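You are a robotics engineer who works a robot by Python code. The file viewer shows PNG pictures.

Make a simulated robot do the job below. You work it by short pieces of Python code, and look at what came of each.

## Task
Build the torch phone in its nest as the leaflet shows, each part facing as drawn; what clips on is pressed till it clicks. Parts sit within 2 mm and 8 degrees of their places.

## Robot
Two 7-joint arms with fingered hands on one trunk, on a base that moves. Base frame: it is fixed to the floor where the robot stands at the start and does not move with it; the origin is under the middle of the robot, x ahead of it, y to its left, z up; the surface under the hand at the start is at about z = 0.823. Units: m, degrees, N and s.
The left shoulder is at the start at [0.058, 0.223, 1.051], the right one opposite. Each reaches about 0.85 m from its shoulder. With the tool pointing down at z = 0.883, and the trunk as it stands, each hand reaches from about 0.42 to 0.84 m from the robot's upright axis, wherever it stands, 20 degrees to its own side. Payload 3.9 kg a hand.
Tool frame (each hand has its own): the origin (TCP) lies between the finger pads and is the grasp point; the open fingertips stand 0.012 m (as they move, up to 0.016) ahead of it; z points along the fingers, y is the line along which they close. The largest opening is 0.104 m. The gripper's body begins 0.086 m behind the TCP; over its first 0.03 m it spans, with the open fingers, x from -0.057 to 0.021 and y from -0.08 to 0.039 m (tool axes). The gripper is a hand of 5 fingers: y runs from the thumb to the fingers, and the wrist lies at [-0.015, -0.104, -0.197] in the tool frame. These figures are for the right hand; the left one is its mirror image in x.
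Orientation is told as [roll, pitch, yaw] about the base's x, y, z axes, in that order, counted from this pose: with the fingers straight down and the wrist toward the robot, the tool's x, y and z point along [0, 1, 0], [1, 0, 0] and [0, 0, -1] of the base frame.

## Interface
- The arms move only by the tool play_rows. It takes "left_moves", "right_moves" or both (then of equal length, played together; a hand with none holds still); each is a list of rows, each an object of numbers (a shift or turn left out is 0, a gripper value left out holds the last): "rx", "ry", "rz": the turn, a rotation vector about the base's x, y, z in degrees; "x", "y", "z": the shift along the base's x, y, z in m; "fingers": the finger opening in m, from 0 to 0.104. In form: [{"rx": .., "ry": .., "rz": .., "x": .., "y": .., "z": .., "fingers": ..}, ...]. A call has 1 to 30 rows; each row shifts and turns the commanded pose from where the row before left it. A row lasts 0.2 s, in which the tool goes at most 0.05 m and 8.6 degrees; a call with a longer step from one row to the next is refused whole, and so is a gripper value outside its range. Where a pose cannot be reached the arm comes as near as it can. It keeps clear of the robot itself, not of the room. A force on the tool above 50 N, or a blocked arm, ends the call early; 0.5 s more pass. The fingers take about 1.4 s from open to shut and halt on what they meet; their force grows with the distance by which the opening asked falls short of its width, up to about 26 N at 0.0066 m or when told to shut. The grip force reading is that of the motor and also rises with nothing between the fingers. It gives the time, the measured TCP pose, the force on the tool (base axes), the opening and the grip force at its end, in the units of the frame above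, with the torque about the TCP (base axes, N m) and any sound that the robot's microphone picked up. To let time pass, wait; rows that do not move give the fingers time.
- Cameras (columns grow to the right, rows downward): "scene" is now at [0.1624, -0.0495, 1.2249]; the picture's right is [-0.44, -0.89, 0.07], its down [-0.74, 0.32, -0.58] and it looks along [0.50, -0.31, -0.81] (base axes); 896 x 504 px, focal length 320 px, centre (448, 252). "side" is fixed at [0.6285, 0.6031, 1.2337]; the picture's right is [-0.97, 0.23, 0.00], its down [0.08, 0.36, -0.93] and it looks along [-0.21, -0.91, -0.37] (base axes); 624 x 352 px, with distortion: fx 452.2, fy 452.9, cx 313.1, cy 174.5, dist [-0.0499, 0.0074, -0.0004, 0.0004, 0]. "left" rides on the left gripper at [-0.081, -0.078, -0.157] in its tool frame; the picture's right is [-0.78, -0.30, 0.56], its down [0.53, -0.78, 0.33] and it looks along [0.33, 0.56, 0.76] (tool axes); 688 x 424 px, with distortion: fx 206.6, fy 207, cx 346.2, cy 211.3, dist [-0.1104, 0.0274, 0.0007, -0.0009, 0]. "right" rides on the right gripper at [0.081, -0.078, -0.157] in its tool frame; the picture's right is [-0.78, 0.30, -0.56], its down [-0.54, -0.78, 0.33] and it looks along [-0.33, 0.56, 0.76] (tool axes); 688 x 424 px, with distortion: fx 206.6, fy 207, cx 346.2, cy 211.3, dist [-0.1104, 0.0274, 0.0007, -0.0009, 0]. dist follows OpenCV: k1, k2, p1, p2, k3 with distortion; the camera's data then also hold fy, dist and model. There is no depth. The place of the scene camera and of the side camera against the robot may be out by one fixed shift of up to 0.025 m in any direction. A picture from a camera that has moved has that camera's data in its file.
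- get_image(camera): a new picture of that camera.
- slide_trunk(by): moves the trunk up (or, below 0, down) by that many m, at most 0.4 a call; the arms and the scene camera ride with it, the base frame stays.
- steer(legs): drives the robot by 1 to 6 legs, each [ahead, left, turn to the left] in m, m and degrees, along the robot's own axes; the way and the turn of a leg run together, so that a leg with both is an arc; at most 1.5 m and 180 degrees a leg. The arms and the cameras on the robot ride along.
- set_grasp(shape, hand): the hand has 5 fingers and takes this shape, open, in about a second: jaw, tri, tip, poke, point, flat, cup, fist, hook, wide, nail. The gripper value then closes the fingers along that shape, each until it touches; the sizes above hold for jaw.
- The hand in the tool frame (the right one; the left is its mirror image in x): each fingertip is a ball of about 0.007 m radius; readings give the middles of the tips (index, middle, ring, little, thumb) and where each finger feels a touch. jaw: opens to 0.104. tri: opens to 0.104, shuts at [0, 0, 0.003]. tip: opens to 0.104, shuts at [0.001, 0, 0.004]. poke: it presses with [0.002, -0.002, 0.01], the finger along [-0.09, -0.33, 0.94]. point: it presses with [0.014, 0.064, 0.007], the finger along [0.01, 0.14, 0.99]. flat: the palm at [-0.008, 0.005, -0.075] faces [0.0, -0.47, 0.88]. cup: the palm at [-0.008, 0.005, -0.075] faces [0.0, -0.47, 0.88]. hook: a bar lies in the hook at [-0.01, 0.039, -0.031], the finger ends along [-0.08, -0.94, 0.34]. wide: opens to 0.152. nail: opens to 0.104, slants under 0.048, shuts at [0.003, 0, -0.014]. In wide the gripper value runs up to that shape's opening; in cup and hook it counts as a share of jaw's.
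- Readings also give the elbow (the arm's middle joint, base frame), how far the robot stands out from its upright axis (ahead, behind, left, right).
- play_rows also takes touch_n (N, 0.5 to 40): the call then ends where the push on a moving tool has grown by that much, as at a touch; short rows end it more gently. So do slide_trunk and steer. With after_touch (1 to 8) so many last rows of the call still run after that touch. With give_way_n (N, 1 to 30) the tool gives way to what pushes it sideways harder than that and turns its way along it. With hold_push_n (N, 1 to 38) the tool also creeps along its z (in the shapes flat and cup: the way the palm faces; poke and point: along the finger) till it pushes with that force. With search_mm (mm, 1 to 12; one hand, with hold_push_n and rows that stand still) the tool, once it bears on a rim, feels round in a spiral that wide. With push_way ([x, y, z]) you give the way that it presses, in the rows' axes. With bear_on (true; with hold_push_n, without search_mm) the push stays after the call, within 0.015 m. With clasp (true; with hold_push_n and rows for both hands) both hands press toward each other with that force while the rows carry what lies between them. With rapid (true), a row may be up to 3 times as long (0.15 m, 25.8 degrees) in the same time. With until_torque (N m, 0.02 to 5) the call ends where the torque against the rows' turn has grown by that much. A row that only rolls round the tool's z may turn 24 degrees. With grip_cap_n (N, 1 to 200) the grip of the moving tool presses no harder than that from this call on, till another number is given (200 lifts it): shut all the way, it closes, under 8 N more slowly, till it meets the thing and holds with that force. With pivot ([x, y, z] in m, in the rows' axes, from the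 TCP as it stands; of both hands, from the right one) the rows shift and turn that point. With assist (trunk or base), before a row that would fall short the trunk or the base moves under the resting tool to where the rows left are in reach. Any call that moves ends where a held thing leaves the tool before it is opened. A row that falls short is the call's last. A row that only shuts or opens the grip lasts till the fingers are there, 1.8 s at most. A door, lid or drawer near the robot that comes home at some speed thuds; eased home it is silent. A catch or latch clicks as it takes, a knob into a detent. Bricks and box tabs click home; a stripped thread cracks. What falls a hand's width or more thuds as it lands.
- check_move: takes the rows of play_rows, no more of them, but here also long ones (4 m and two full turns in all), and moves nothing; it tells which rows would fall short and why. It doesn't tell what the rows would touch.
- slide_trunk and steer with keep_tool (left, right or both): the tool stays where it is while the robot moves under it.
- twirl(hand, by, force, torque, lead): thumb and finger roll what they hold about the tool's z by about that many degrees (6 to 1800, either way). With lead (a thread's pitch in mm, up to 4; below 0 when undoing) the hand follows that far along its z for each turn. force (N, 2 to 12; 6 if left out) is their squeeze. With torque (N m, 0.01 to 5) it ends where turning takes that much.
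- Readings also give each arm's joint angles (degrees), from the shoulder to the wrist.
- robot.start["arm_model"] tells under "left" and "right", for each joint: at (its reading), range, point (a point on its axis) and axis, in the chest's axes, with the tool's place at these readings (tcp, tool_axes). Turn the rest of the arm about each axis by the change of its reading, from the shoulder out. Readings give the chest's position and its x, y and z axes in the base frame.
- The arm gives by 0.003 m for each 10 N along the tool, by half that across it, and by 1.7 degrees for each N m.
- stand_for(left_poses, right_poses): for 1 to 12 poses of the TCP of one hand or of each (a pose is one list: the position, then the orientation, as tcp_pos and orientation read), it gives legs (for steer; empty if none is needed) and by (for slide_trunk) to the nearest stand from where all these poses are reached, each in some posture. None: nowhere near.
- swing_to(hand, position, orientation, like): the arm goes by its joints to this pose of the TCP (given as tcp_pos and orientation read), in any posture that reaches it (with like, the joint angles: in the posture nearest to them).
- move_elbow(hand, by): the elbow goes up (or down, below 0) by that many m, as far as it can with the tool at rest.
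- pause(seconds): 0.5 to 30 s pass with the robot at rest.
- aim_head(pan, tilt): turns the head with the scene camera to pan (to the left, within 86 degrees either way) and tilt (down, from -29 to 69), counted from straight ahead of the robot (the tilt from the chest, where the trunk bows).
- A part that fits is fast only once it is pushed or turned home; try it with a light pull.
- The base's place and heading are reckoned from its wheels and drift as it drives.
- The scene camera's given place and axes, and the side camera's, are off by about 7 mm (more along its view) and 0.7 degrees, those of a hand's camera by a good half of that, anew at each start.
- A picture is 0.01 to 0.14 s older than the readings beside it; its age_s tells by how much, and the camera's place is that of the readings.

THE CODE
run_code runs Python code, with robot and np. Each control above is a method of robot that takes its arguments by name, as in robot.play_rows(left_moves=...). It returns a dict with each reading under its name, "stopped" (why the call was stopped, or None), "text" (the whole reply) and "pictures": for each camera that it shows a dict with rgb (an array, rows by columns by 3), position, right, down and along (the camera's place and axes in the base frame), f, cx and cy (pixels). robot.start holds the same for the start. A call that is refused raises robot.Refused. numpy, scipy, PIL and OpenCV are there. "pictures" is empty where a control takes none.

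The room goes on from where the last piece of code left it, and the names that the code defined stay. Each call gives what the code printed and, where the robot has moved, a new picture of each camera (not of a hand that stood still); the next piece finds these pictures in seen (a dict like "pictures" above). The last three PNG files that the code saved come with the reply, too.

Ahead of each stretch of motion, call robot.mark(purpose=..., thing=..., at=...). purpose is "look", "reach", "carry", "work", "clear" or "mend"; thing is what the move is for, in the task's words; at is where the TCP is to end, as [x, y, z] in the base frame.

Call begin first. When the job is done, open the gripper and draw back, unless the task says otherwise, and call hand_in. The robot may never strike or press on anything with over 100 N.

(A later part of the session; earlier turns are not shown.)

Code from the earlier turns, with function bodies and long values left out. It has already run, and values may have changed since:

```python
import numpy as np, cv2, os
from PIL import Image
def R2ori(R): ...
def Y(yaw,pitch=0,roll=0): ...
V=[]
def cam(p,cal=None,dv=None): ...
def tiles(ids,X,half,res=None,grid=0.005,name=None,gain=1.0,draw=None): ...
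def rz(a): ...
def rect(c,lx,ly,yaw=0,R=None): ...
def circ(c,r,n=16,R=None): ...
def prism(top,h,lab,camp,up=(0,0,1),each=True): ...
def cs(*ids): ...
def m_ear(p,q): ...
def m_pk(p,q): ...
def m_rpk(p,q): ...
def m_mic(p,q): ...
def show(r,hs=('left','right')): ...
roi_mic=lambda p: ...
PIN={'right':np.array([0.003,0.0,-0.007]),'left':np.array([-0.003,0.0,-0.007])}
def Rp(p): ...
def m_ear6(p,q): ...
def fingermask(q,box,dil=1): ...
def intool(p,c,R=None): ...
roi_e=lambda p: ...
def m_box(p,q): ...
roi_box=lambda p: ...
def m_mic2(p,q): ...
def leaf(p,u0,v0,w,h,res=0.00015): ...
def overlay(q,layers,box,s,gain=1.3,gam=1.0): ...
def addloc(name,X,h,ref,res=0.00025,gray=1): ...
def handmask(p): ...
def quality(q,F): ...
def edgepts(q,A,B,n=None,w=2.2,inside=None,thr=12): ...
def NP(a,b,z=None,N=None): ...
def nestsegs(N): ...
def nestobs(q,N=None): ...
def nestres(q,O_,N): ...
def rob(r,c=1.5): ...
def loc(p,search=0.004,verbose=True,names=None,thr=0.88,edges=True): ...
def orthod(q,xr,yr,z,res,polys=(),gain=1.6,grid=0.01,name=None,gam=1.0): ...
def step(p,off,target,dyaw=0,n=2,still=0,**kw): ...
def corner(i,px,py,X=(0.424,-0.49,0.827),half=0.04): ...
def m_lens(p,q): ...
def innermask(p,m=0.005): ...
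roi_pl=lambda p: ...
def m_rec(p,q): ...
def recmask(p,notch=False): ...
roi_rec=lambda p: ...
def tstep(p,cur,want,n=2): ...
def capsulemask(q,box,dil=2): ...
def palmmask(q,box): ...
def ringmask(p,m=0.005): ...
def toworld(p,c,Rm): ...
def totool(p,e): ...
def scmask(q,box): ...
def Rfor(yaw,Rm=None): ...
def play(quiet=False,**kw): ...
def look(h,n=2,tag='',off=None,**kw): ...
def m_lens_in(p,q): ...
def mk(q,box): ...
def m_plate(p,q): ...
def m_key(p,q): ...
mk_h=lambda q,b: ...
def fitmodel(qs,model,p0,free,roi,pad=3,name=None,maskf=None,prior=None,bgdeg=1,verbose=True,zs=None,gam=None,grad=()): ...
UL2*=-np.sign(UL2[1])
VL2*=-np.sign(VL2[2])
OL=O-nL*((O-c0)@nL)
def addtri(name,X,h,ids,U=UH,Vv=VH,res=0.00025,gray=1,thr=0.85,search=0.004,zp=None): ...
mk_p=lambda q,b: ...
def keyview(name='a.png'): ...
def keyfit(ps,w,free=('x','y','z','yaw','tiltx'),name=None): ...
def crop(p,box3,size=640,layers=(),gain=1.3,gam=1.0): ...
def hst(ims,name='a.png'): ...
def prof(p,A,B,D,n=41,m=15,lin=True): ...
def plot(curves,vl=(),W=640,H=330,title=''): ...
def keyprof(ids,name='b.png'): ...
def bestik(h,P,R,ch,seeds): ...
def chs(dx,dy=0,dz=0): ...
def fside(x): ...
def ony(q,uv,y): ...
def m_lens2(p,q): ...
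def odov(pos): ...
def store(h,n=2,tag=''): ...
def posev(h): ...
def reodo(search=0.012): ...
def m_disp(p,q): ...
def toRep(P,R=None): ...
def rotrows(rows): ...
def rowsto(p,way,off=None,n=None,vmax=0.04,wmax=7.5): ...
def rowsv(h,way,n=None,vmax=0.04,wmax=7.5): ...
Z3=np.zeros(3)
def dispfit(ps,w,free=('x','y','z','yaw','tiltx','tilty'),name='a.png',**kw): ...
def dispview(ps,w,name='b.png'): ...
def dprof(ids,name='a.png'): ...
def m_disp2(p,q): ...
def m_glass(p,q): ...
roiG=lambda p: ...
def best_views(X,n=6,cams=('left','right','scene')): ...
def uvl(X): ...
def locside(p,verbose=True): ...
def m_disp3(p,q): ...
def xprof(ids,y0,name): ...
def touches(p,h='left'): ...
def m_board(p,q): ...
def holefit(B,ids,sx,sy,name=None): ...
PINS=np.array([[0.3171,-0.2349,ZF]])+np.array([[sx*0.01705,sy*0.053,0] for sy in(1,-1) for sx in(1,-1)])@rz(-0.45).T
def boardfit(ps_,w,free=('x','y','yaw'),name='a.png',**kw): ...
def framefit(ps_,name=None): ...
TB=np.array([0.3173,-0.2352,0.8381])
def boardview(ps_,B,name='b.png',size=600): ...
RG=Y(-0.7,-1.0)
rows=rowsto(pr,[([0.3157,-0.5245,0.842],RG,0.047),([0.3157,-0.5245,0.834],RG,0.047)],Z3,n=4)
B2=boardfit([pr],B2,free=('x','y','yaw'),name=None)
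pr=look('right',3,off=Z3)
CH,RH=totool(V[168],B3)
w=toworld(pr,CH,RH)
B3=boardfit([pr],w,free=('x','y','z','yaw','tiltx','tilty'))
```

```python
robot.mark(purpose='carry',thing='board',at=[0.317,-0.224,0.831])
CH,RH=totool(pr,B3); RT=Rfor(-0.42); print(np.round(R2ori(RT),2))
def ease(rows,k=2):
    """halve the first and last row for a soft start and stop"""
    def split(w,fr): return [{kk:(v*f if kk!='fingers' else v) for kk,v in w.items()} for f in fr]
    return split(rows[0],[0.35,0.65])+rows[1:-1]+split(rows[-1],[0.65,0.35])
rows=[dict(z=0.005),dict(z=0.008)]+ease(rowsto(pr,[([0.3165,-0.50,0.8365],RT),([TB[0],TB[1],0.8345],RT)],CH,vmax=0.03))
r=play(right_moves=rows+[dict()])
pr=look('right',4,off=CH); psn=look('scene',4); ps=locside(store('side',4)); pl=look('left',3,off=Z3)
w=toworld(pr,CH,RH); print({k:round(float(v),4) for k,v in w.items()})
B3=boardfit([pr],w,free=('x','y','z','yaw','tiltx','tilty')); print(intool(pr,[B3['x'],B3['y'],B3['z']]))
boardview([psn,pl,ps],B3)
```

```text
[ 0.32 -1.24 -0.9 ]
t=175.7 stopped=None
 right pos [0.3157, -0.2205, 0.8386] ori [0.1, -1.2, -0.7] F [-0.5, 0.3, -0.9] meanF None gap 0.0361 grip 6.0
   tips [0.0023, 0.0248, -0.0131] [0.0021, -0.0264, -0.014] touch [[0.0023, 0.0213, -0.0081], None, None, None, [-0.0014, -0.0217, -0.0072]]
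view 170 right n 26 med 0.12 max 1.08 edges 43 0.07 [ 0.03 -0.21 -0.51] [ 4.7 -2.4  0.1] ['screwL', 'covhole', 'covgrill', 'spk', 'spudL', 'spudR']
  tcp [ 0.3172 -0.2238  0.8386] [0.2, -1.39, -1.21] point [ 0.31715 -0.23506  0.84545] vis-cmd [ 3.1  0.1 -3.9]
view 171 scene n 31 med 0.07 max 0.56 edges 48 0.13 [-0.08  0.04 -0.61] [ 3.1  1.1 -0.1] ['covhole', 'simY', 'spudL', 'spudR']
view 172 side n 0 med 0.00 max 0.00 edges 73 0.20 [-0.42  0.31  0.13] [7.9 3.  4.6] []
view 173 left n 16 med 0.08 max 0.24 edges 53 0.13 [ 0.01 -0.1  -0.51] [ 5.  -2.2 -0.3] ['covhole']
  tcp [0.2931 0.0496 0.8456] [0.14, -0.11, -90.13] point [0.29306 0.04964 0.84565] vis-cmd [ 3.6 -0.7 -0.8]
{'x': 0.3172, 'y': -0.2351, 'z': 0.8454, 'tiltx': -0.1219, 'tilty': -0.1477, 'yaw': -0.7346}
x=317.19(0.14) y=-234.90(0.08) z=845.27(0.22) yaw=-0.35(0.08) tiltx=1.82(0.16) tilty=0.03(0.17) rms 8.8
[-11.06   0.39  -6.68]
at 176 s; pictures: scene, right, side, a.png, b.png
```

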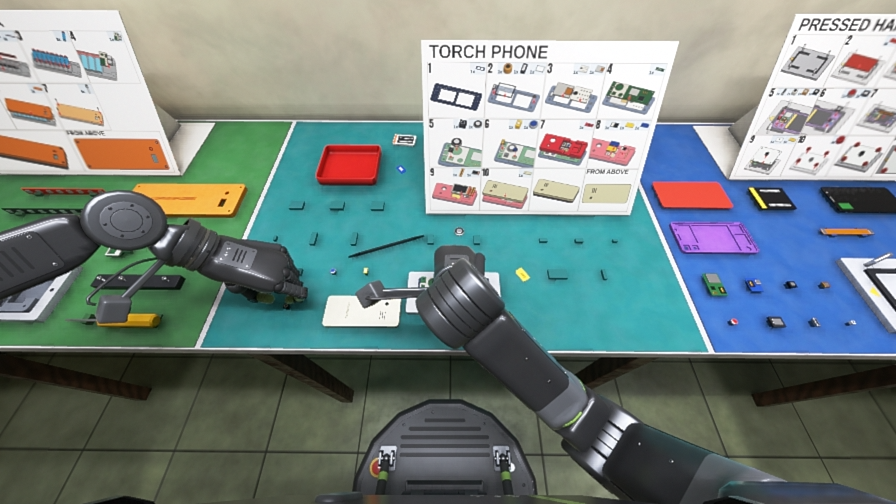

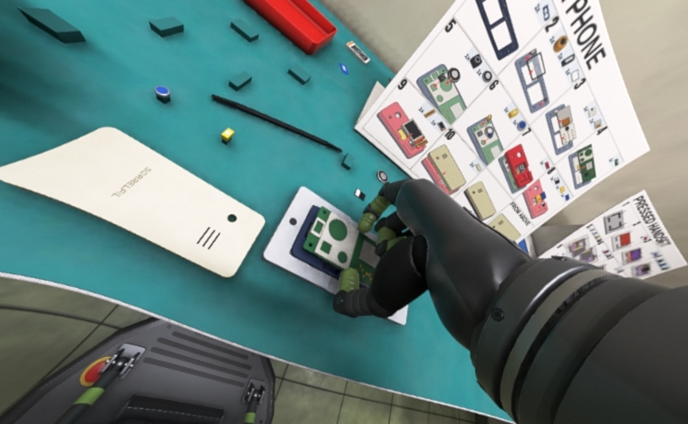

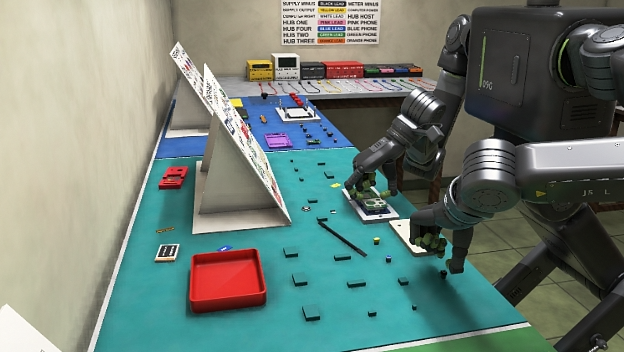

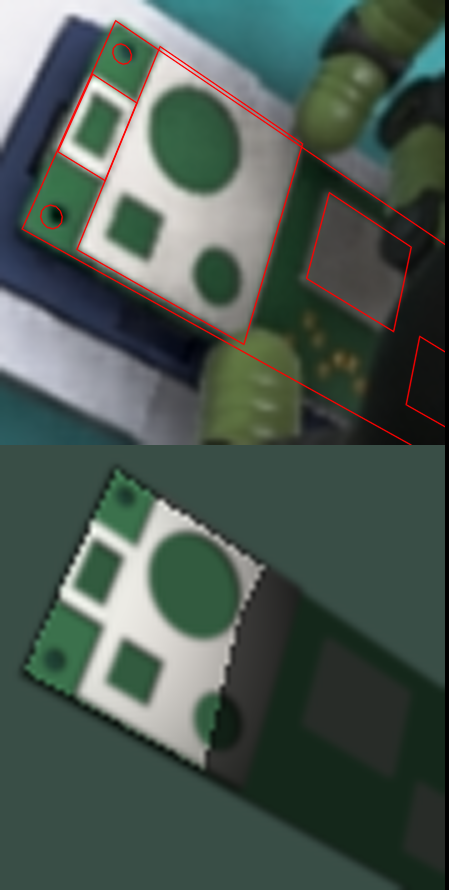

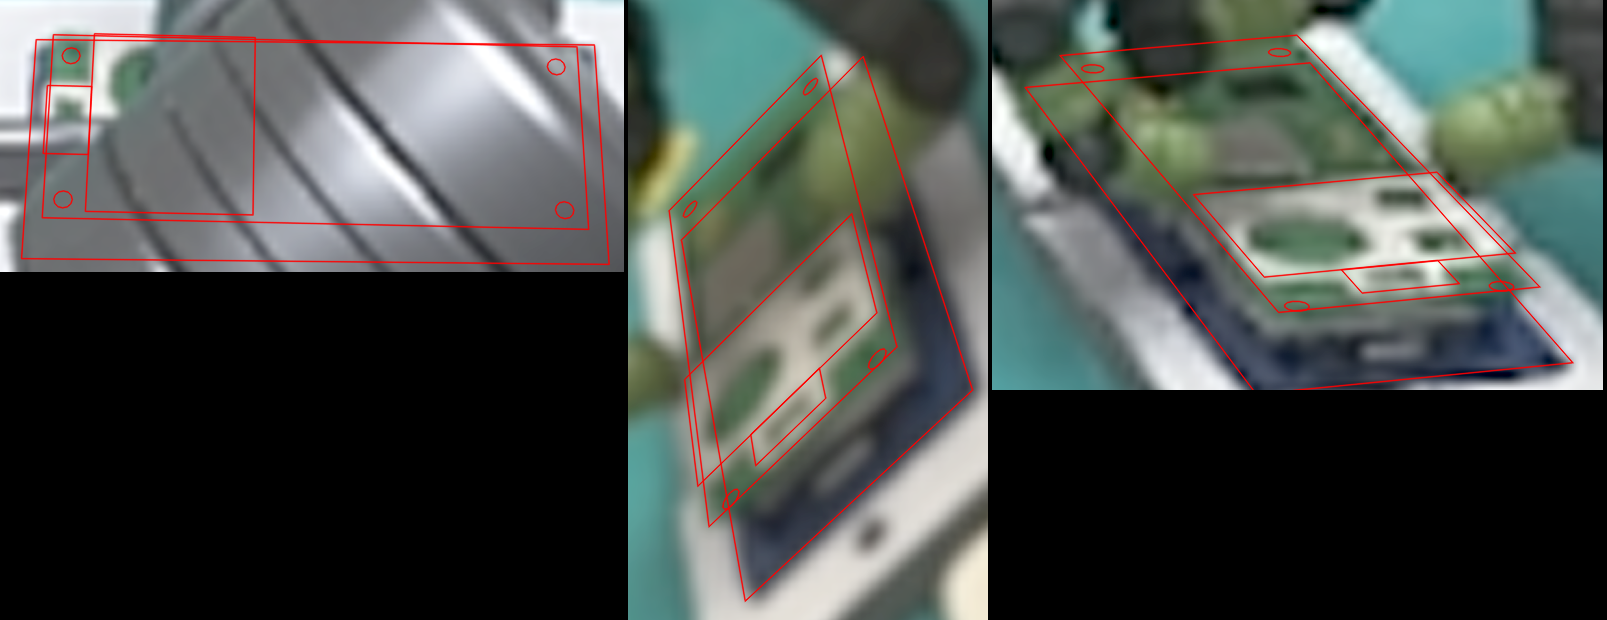

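```python
CH,RH=totool(pr,B3); RT=Rfor(-0.42); print(np.round(R2ori(RT),2))
rows=rowsto(pr,[([TB[0],TB[1],0.8428],RT)],CH,n=2)
r=play(right_moves=rows+[dict()],touch_n=3)
def boardnow(name='a.png'):
    global pr,B3,CH,RH,ps
    pr=look('right',4,off=CH); w=toworld(pr,CH,RH)
    B3=boardfit([pr],w,free=('x','y','z','yaw','tiltx','tilty'),name=name); print(intool(pr,[B3['x'],B3['y'],B3['z']]))
    c=np.array([B3['x'],B3['y'],B3['z']]); R=Rp(B3)
    Hh=np.array([c+R@[sx*0.01705+0.00015,sy*0.053+0.0003,-0.0011] for sy in(1,-1) for sx in(1,-1)])
    print('holes - pins (mm), bottom z',np.round(np.c_[(Hh-PINS-[0.0002,0,0])[:,:2]*1e3,Hh[:,2]*1e3],1).tolist())
boardnow()
```

```text
[-1.62 -1.44 -1.23]
t=177.3 stopped=None
 right pos [0.315, -0.2223, 0.837] ori [-1.3, -1.3, -0.7] F [0.3, -0.3, 0.0] meanF None gap 0.0348 grip 6.2
   tips [0.0006, 0.0255, -0.012] [-0.0002, -0.0267, -0.0156] touch [[0.0022, 0.0213, -0.0066], None, None, None, [-0.0025, -0.021, -0.0075]]
view 174 right n 27 med 0.13 max 0.97 edges 43 0.06 [ 0.08 -0.02 -0.57] [ 3.9 -2.2 -0.1] ['screwL', 'covhole', 'covgrill', 'spk', 'spudL', 'spudR']
  tcp [ 0.3167 -0.2244  0.8367] [-1.39, -1.47, -1.17] point [ 0.31673 -0.23533  0.84369] vis-cmd [ 2.6  0.  -3. ]
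x=317.75(0.18) y=-236.30(0.11) z=843.42(0.27) yaw=0.42(0.10) tiltx=0.04(0.18) tilty=3.55(0.19) rms 9.8
[-12.     1.42  -6.36]
holes - pins (mm), bottom z [[-0.3, -0.8, 841.3], [-0.2, -1.4, 843.4], [1.3, -0.8, 841.2], [1.4, -1.4, 843.3]]
at 177 s; pictures: scene, side, a.png
```

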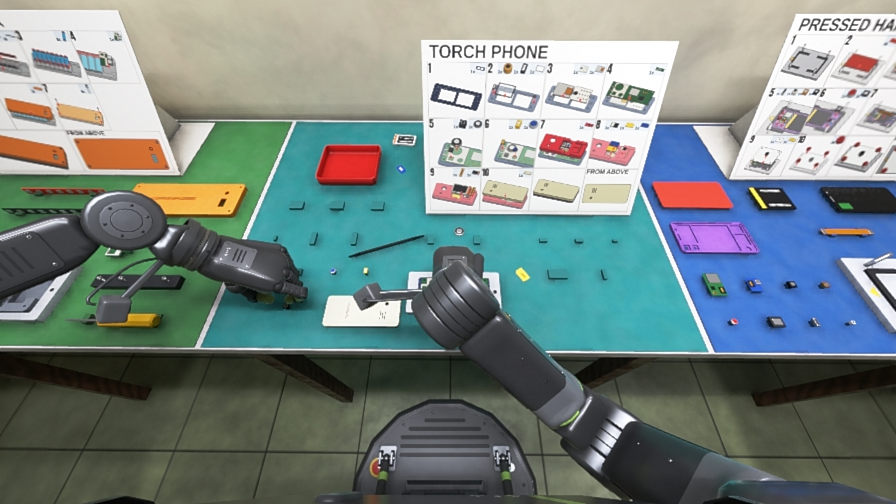

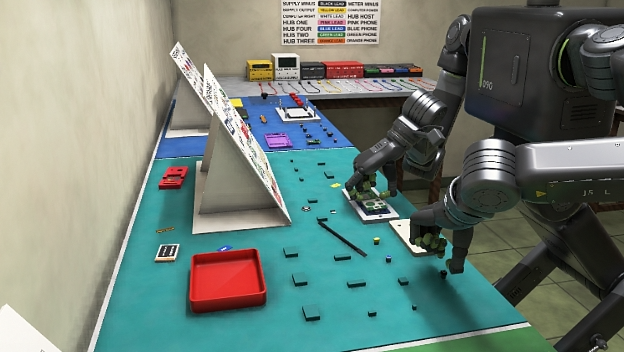

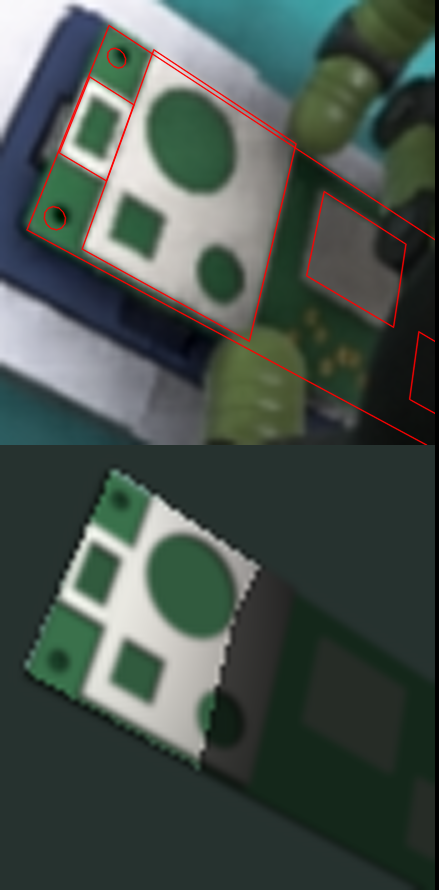

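```python
CH,RH=totool(pr,B3); RT=Rp(dict(yaw=-0.42,tiltx=0,tilty=0.8))@RH.T; print(np.round(R2ori(RT),2))
rows=rowsto(pr,[([TB[0],TB[1],0.8428],RT)],CH,n=2)
r=play(right_moves=rows+[dict()],touch_n=3)
boardnow()
```

```text
[-1.36 -4.22 -2.01]
t=178.1 stopped=None
 right pos [0.3139, -0.2205, 0.8353] ori [-1.4, -4.3, -1.5] F [-0.7, -0.3, -0.2] meanF None gap 0.0361 grip 6.6
   tips [0.0009, 0.0259, -0.0132] [0.0009, -0.0267, -0.0142] touch [[0.002, 0.022, -0.0063], None, None, None, [-0.0017, -0.0213, -0.0077]]
view 175 right n 26 med 0.10 max 0.92 edges 43 0.06 [ 0.12 -0.02 -0.41] [ 4.5 -1.7  0.8] ['screwL', 'covhole', 'covgrill', 'spk', 'spudL', 'spudR']
  tcp [ 0.3165 -0.2241  0.8356] [-1.49, -4.2, -1.91] point [ 0.31699 -0.23599  0.84234] vis-cmd [ 2.2 -0.8 -3.5]
x=317.10(0.17) y=-235.61(0.10) z=842.21(0.24) yaw=-1.34(0.08) tiltx=0.39(0.16) tilty=0.20(0.17) rms 8.3
[-11.61   1.52  -6.23]
holes - pins (mm), bottom z [[0.8, -0.7, 841.4], [0.8, -0.2, 841.5], [-0.9, -0.7, 840.7], [-0.9, -0.1, 840.8]]
at 178 s; pictures: scene, side, a.png
```

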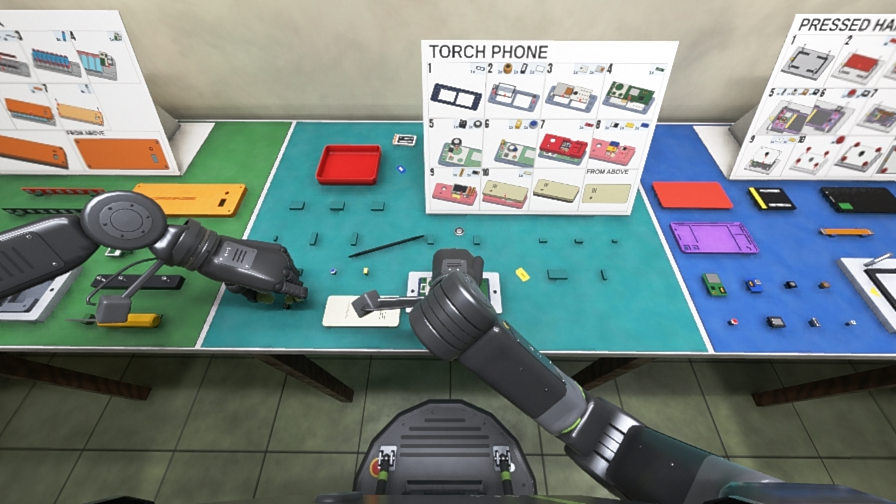

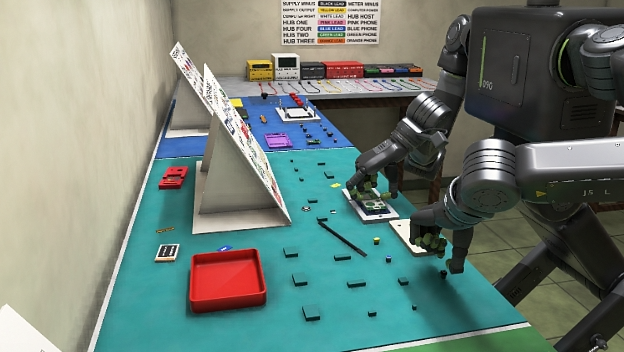

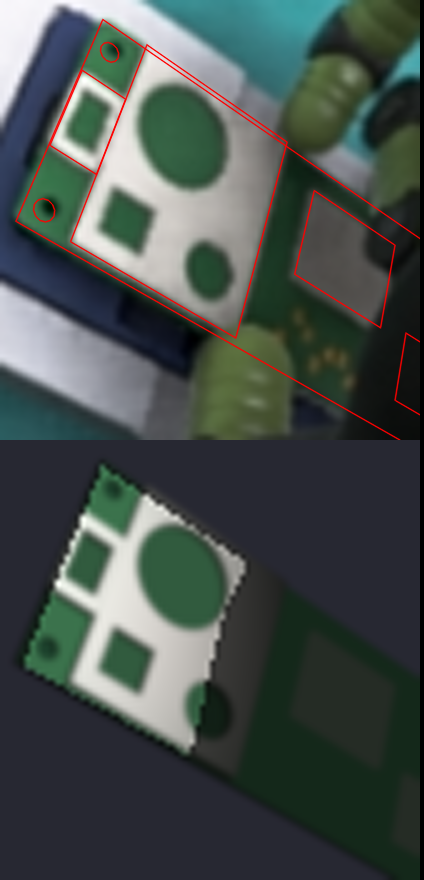

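```python
CH,RH=totool(pr,B3); RT=Rp(dict(yaw=-0.48,tiltx=0.2,tilty=0.2))@RH.T
rows=rowsto(pr,[([TB[0],TB[1]-0.0001,B3['z']],RT)],CH,n=1)
r=play(right_moves=rows+[dict(),dict(z=-0.001),dict(z=-0.001),dict()],touch_n=2.5)
boardnow()
```

```text
t=179.2 stopped=None
 right pos [0.3138, -0.2213, 0.8344] ori [-1.7, -4.2, -0.7] F [0.0, -0.4, 0.0] meanF None gap 0.0361 grip 5.7
   tips [0.0009, 0.0259, -0.0132] [0.0009, -0.0267, -0.0142] touch [[0.0016, 0.0214, -0.0066], None, None, None, [-0.0017, -0.0215, -0.006]]
view 176 right n 26 med 0.13 max 0.91 edges 44 0.07 [ 0.07 -0.09 -0.53] [ 4.6 -2.8 -0.8] ['screwL', 'covhole', 'covgrill', 'spk', 'spudL', 'spudR']
  tcp [ 0.3166 -0.2235  0.8338] [-1.61, -4.25, -1.19] point [ 0.31736 -0.23499  0.84048] vis-cmd [ 2.3 -0.5 -3.2]
x=317.37(0.18) y=-234.98(0.10) z=840.46(0.25) yaw=-0.61(0.09) tiltx=0.26(0.17) tilty=0.15(0.18) rms 8.5
[-11.6    1.53  -6.2 ]
holes - pins (mm), bottom z [[0.4, 0.2, 839.6], [0.4, 0.3, 839.6], [0.1, 0.2, 839.1], [0.1, 0.3, 839.2]]
at 179 s; pictures: scene, side, a.png
```

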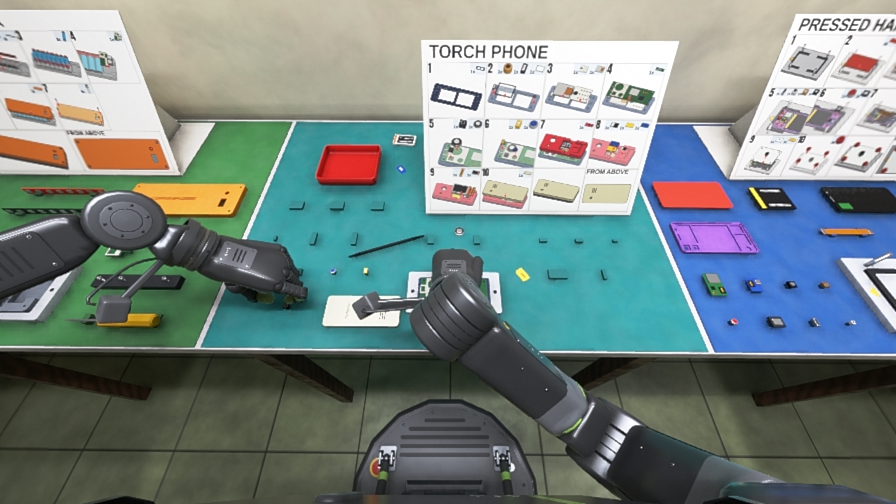

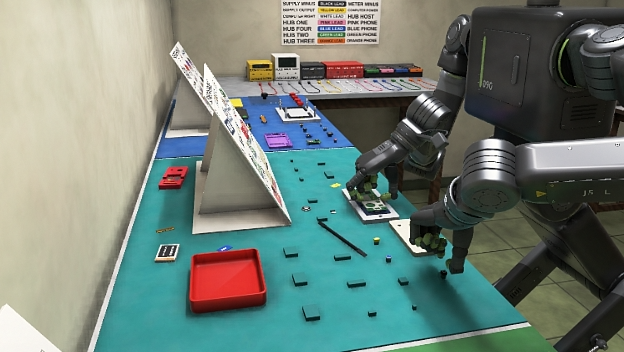

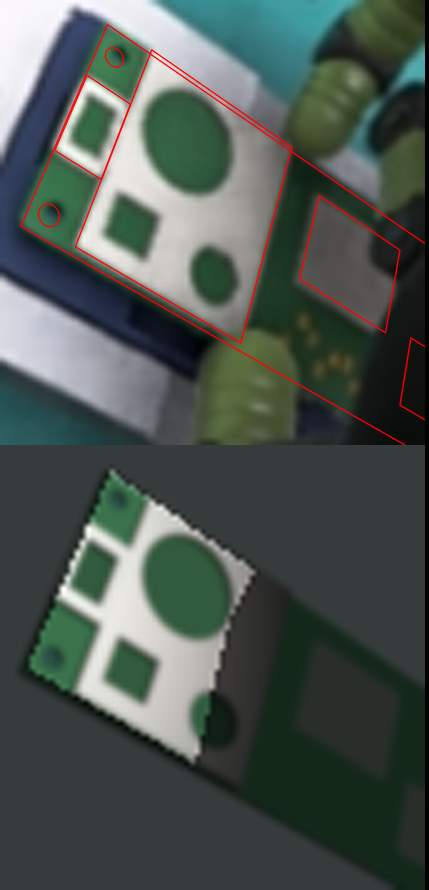

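```python
r=play(right_moves=[dict(z=-0.001,x=-0.0002,y=-0.0002),dict(z=-0.0008),dict(z=-0.0008),dict(z=-0.0005),dict(),dict()],touch_n=2.5)
boardnow(); print(touches(pr,'right'))
```

```text
t=180.6 stopped=None
 right pos [0.3148, -0.22, 0.8318] ori [-1.6, -4.0, -0.8] F [-0.3, 0.9, 2.6] meanF [0.12, 0.3, 2.06] gap 0.0361 grip 6.5
   tips [0.0009, 0.0245, -0.0125] [0.0, -0.0267, -0.015] touch [[0.0024, 0.0218, -0.0062], None, None, None, [-0.0029, -0.0207, -0.0068]]
view 177 right n 26 med 0.13 max 0.97 edges 44 0.06 [ 0.01 -0.06 -0.42] [ 3.6 -2.  -0.3] ['screwL', 'covhole', 'covgrill', 'spk', 'spudL', 'spudR']
  tcp [ 0.3161 -0.2237  0.8312] [-1.56, -4.26, -1.23] point [ 0.31691 -0.23515  0.83782] vis-cmd [ 2.1 -0.4 -2.7]
x=317.07(0.18) y=-235.58(0.10) z=838.00(0.24) yaw=0.52(0.10) tiltx=-0.20(0.19) tilty=-0.29(0.18) rms 9.5
[-12.05   1.7   -6.38]
holes - pins (mm), bottom z [[-1.0, -0.1, 836.8], [-1.0, -0.7, 836.6], [0.8, -0.1, 837.2], [0.8, -0.7, 837.0]]
[[337.5, -221.6, 838.9], None, None, None, [294.9, -226.0, 836.5]]
at 181 s; pictures: scene, side, a.png
```

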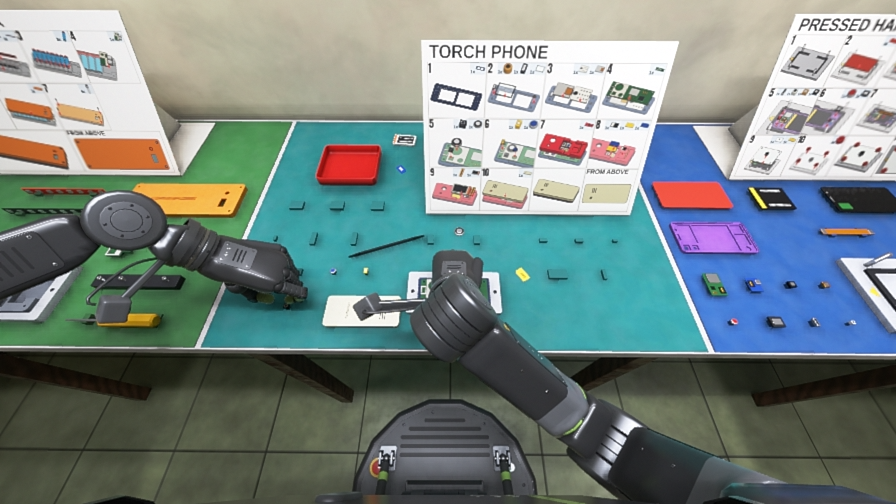

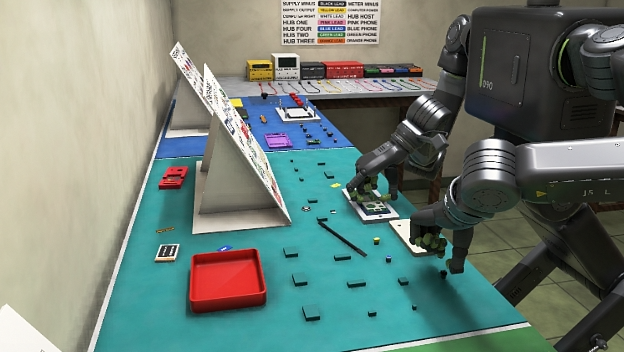

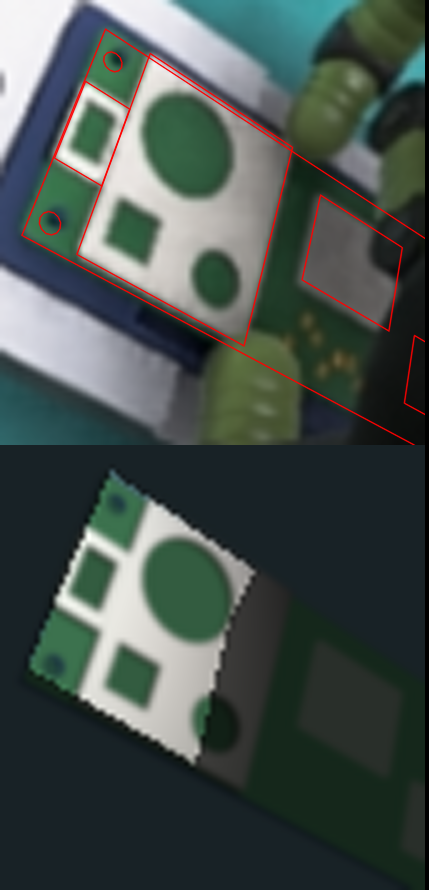

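```python
robot.mark(purpose='clear',thing='board',at=[0.316,-0.224,0.86])
r=play(right_moves=[dict(z=0.0003,fingers=0.047),dict(),dict(),dict(z=0.003),dict(z=0.010),dict(z=0.018,ry=2,rx=1)])
pr=look('right',4,off=Z3); ps=locside(store('side',6)); pl=look('left',3,off=Z3)
B3=boardfit([pr],dict(x=TB[0],y=TB[1],z=0.838,yaw=-0.3,tiltx=0,tilty=0),free=('x','y','z','yaw','tiltx','tilty'))
boardview([pr,pl,ps],B3)
```

```text
t=183.2 stopped=None
 right pos [0.3134, -0.2209, 0.8615] ori [-0.6, -1.8, -0.7] F [0.1, 0.6, 0.5] meanF None gap 0.0474 grip 0.0
   tips [0.0009, 0.0307, -0.015] [0.0003, -0.0316, -0.0142] touch None
view 178 right n 26 med 0.11 max 0.63 edges 40 0.05 [ 0.12 -0.03 -0.56] [ 3.8 -2.7 -0.2] ['screwL', 'covhole', 'covgrill', 'sd', 'spk', 'spudL', 'spudR']
  tcp [ 0.3159 -0.2236  0.8617] [-0.57, -1.95, -1.22] point [ 0.31593 -0.22359  0.86168] vis-cmd [ 1.9 -0.3 -3.5]
view 179 side n 0 med 0.00 max 0.00 edges 79 0.16 [-0.37  0.31  0.13] [7.3 1.4 4.4] []
view 180 left n 16 med 0.08 max 0.27 edges 79 0.14 [ 0.02 -0.12 -0.49] [ 4.7 -2.  -0.3] ['covhole']
  tcp [0.293  0.0501 0.8456] [0.15, -0.08, -90.08] point [0.29299 0.05013 0.84557] vis-cmd [ 3.6 -0.2 -0.9]
x=316.62(0.13) y=-235.35(0.09) z=838.45(0.20) yaw=0.30(0.08) tiltx=0.32(0.18) tilty=-0.08(0.18) rms 9.1
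at 183 s; pictures: scene, right, side, a.png, b.png
```

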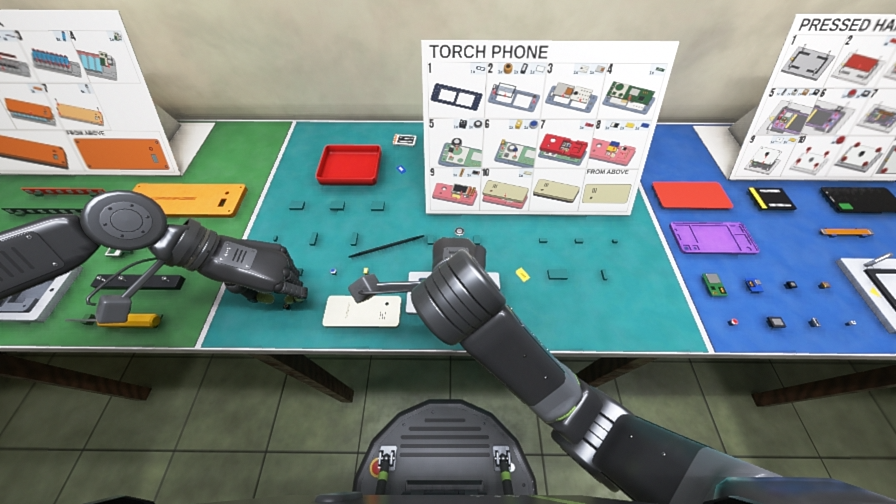

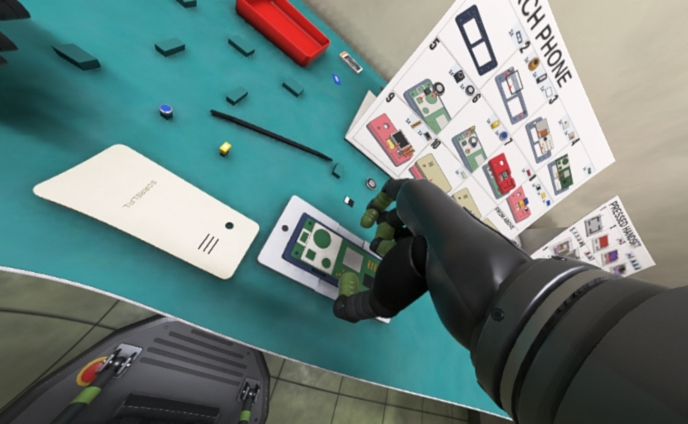

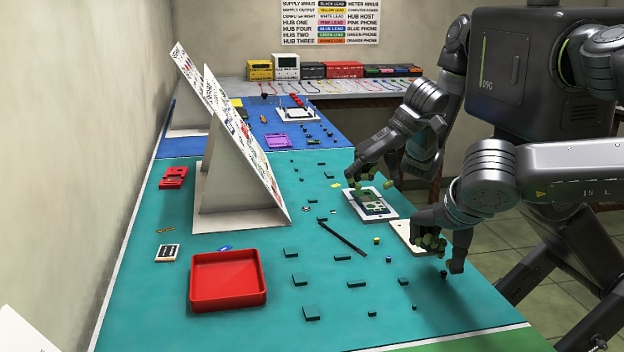

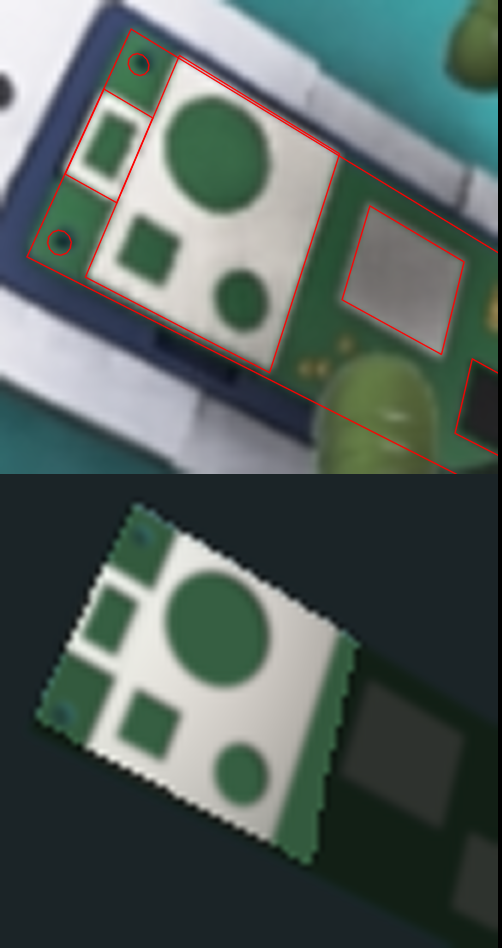

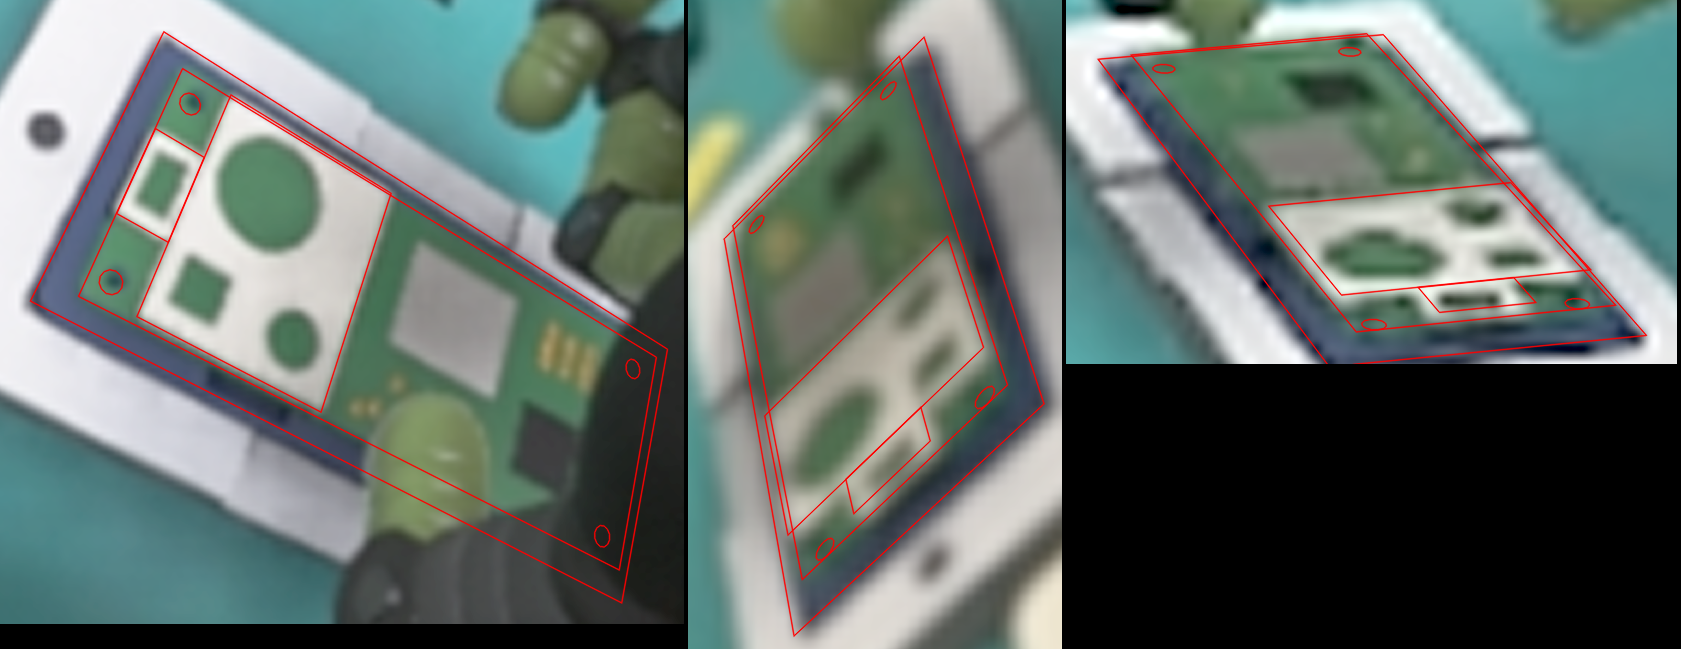

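```python
orthod(cam(V[95]),(0.33,0.52),(-0.40,0.04),0.8270,0.00033,gain=1.0,grid=0.02,name='a.png')
X5=OL+UL2*0.055+VL2*0.165; X6=OL+UL2*0.16+VL2*0.165
print(best_views(X5,8)); print(best_views(X6,8))
```

```text
[(1.37, 44, 'right', [572, 380]), (1.05, 130, 'left', [113, 317]), (1.05, 129, 'left', [113, 317]), (1.04, 127, 'left', [125, 309]), (1.04, 124, 'left', [124, 310]), (1.04, 121, 'left', [123, 311]), (1.03, 119, 'left', [124, 309]), (1.03, 114, 'left', [121, 316])]
[(1.05, 33, 'left', [107, 288]), (1.04, 32, 'left', [109, 288]), (1.03, 31, 'left', [112, 287]), (1.01, 28, 'left', [115, 288]), (0.96, 34, 'left', [126, 288]), (0.85, 17, 'right', [571, 234]), (0.85, 16, 'right', [570, 234]), (0.85, 15, 'right', [570, 233])]
at 183 s; pictures: a.png
```

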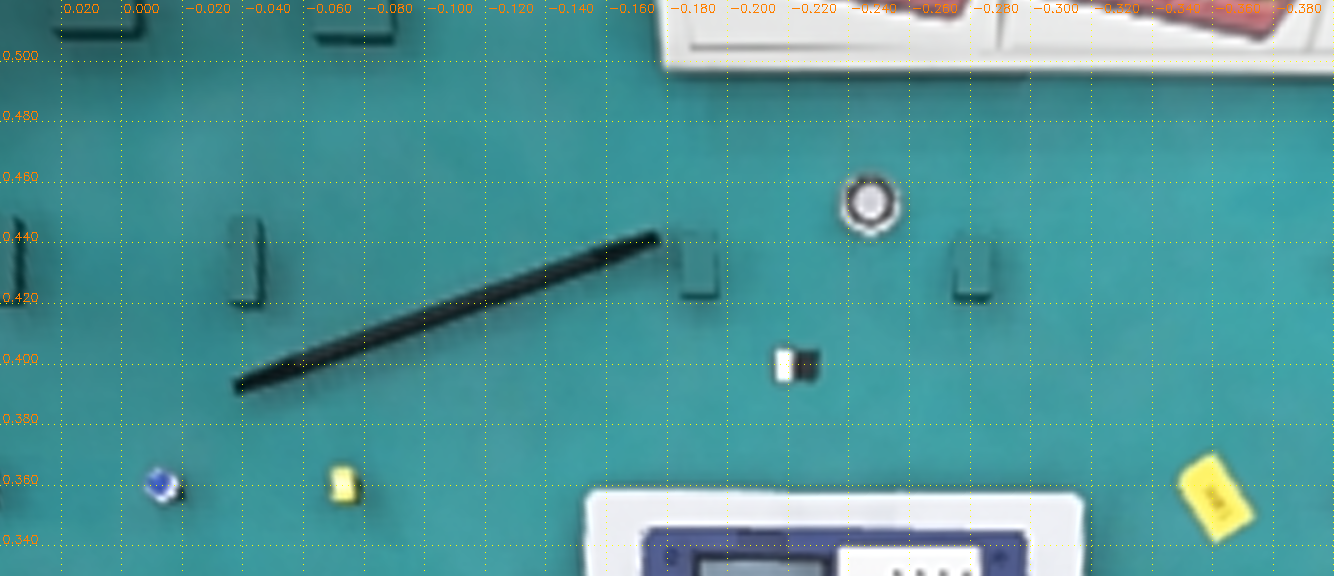

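```python
ims=[leaf(V[i],0.0,0.122,0.21,0.095,0.00016) for i in(130,33)]
Image.fromarray(np.clip(255*(np.vstack(ims)/255.)**0.9*1.15,0,255).astype(np.uint8)).save('a.png')
pl=look('left',8,off=Z3)
bxc=np.vstack([rect([0.289,0.049,0.823],0.022,0.022),rect([0.289,0.049,0.84],0.022,0.022)])
hst([crop(pl,bxc,gam=0.5,gain=1.0,size=500),crop(V[179],bxc,gam=0.5,gain=1.0,size=400),crop(V[95],bxc,gam=0.5,gain=1.0,size=400)],'b.png')
print(PIN)
```

```text
view 181 left n 16 med 0.08 max 0.27 edges 79 0.14 [ 0.02 -0.12 -0.5 ] [ 4.7 -2.  -0.3] ['covhole']
  tcp [0.293  0.0501 0.8456] [0.15, -0.08, -90.09] point [0.293   0.05013 0.84557] vis-cmd [ 3.6 -0.2 -0.8]
{'right': array([ 0.003,  0.   , -0.007]), 'left': array([-0.003,  0.   , -0.007])}
at 183 s; pictures: a.png, b.png
```

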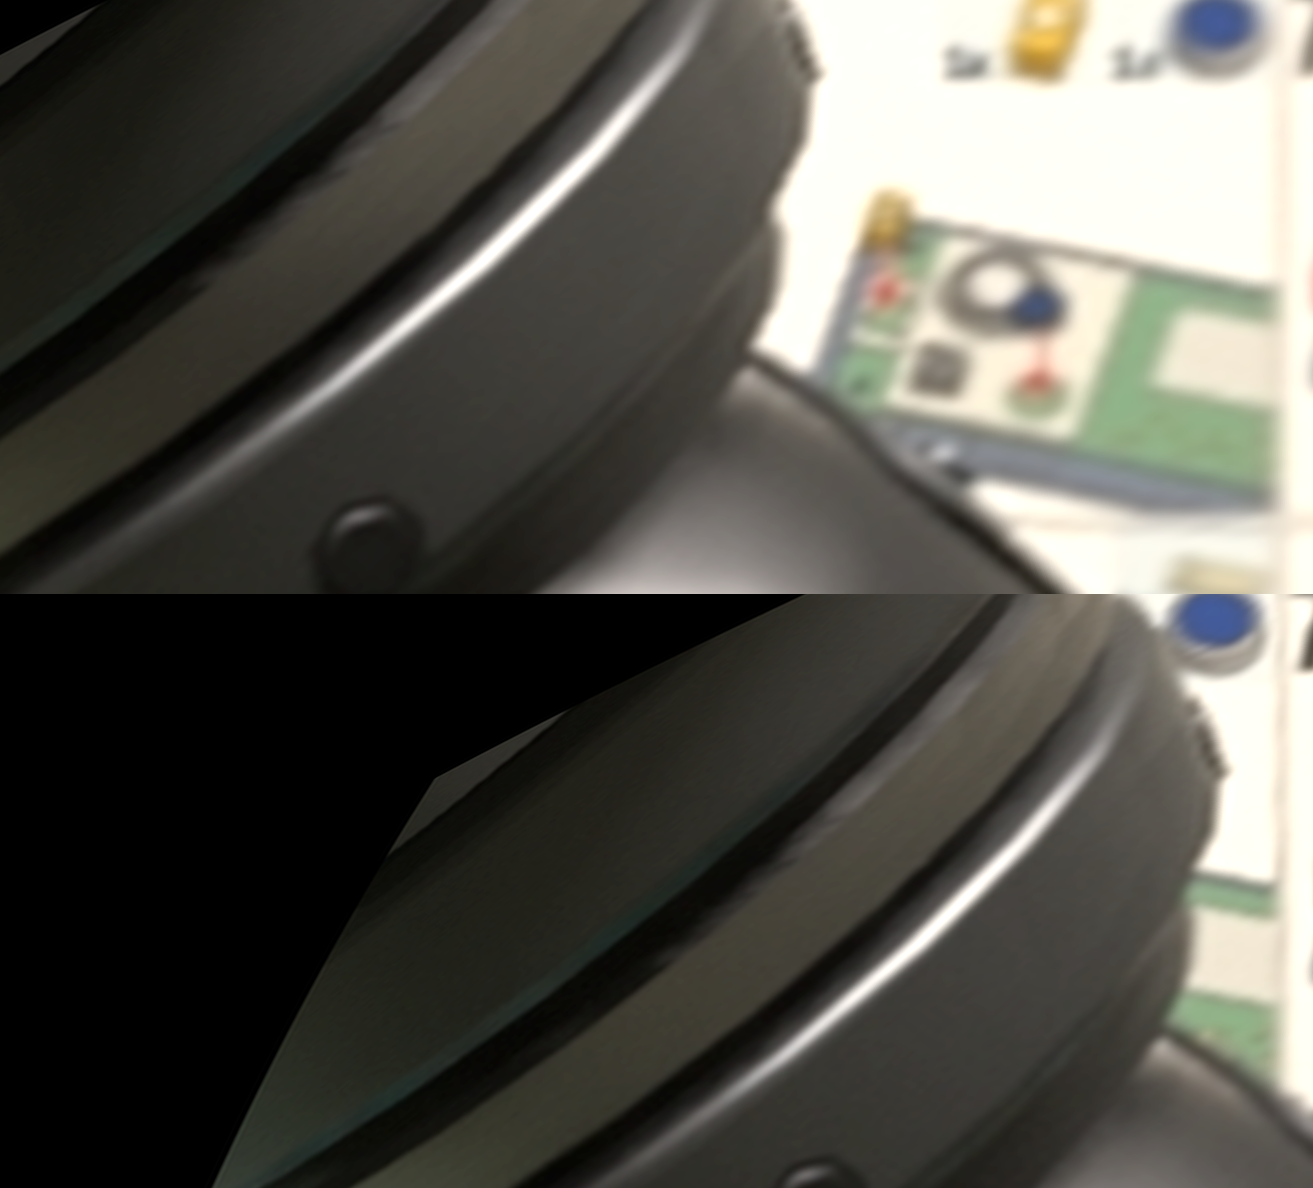

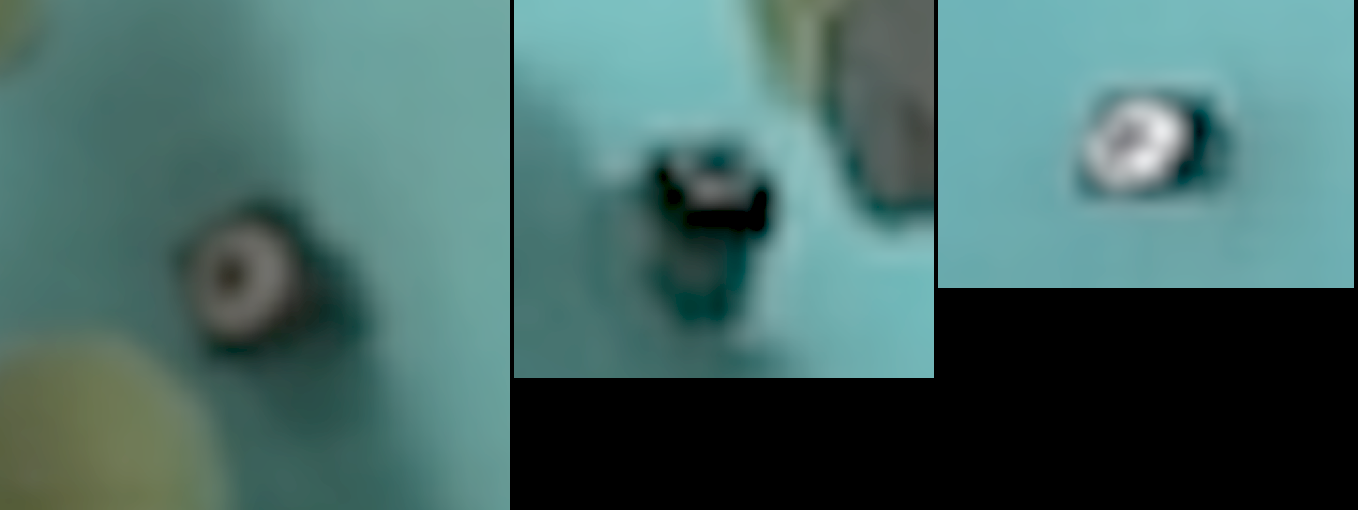

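```python
def m_cam(p,q):
    c=np.array([p['x'],p['y'],p['z']]); R=Rp(p); up=R[:,2]; cp=q['position']; L=[]
    if p.get('rest',1): L+=prism(rect([p['rx'],p['ry'],0.8303],p['rl'],p['rl'],-0.4),0.0067,'r',cp)
    L+=prism(rect(c-up*p['hb'],p['l'],p['l'],R=R),p['h'],'b',cp,up,each=False)
    L+=prism(circ(c,p['r'],16,R=R),p['hb'],'c',cp,up,each=False)+[('d',circ(c,p['rd'],10,R=R),None)]
    return L
C0=dict(x=0.289,y=0.049,z=0.836,l=0.008,h=0.0035,hb=0.002,r=0.0034,rd=0.0015,yaw=0,tiltx=0,tilty=0,rx=0.289,ry=0.049,rl=0.005,blur=1.0)
roiC=lambda p:np.vstack([rect([p['x'],p['y'],p['z']],0.011,0.011),rect([p['x'],p['y'],p['z']-0.006],0.011,0.011)])
roiCh=lambda p:cv2_hull(p)
def roiC(p): return rect([p['x'],p['y'],p['z']-0.003],0.0135,0.0135)
print(best_views([0.289,0.049,0.836],8))
C1=fitmodel(cs(181,95,103,154),m_cam,C0,['x','y','z','l','hb','r','rd','yaw','rx','ry'],roiC,pad=1,name='a.png',bgdeg=2,maskf=capsulemask)
print(intool(pl,[C1['x'],C1['y'],C1['z']]))
```

```text
[(0.95, 9, 'left', [391, 355]), (0.94, 181, 'left', [354, 250]), (0.94, 180, 'left', [354, 250]), (0.94, 173, 'left', [354, 251]), (0.94, 166, 'left', [354, 252]), (0.94, 158, 'left', [354, 252]), (0.85, 11, 'left', [439, 189]), (0.84, 25, 'left', [429, 220])]
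x=289.35(0.04) y=49.89(0.09) z=835.37(0.18) l=8.33(0.14) hb=1.25(0.20) r=2.73(0.06) rd=1.96(0.35) yaw=-1.79(1.25) rx=288.88(0.12) ry=49.04(0.16) rms 6.0
[-3.68  0.24 10.19]
at 183 s; pictures: a.png
```

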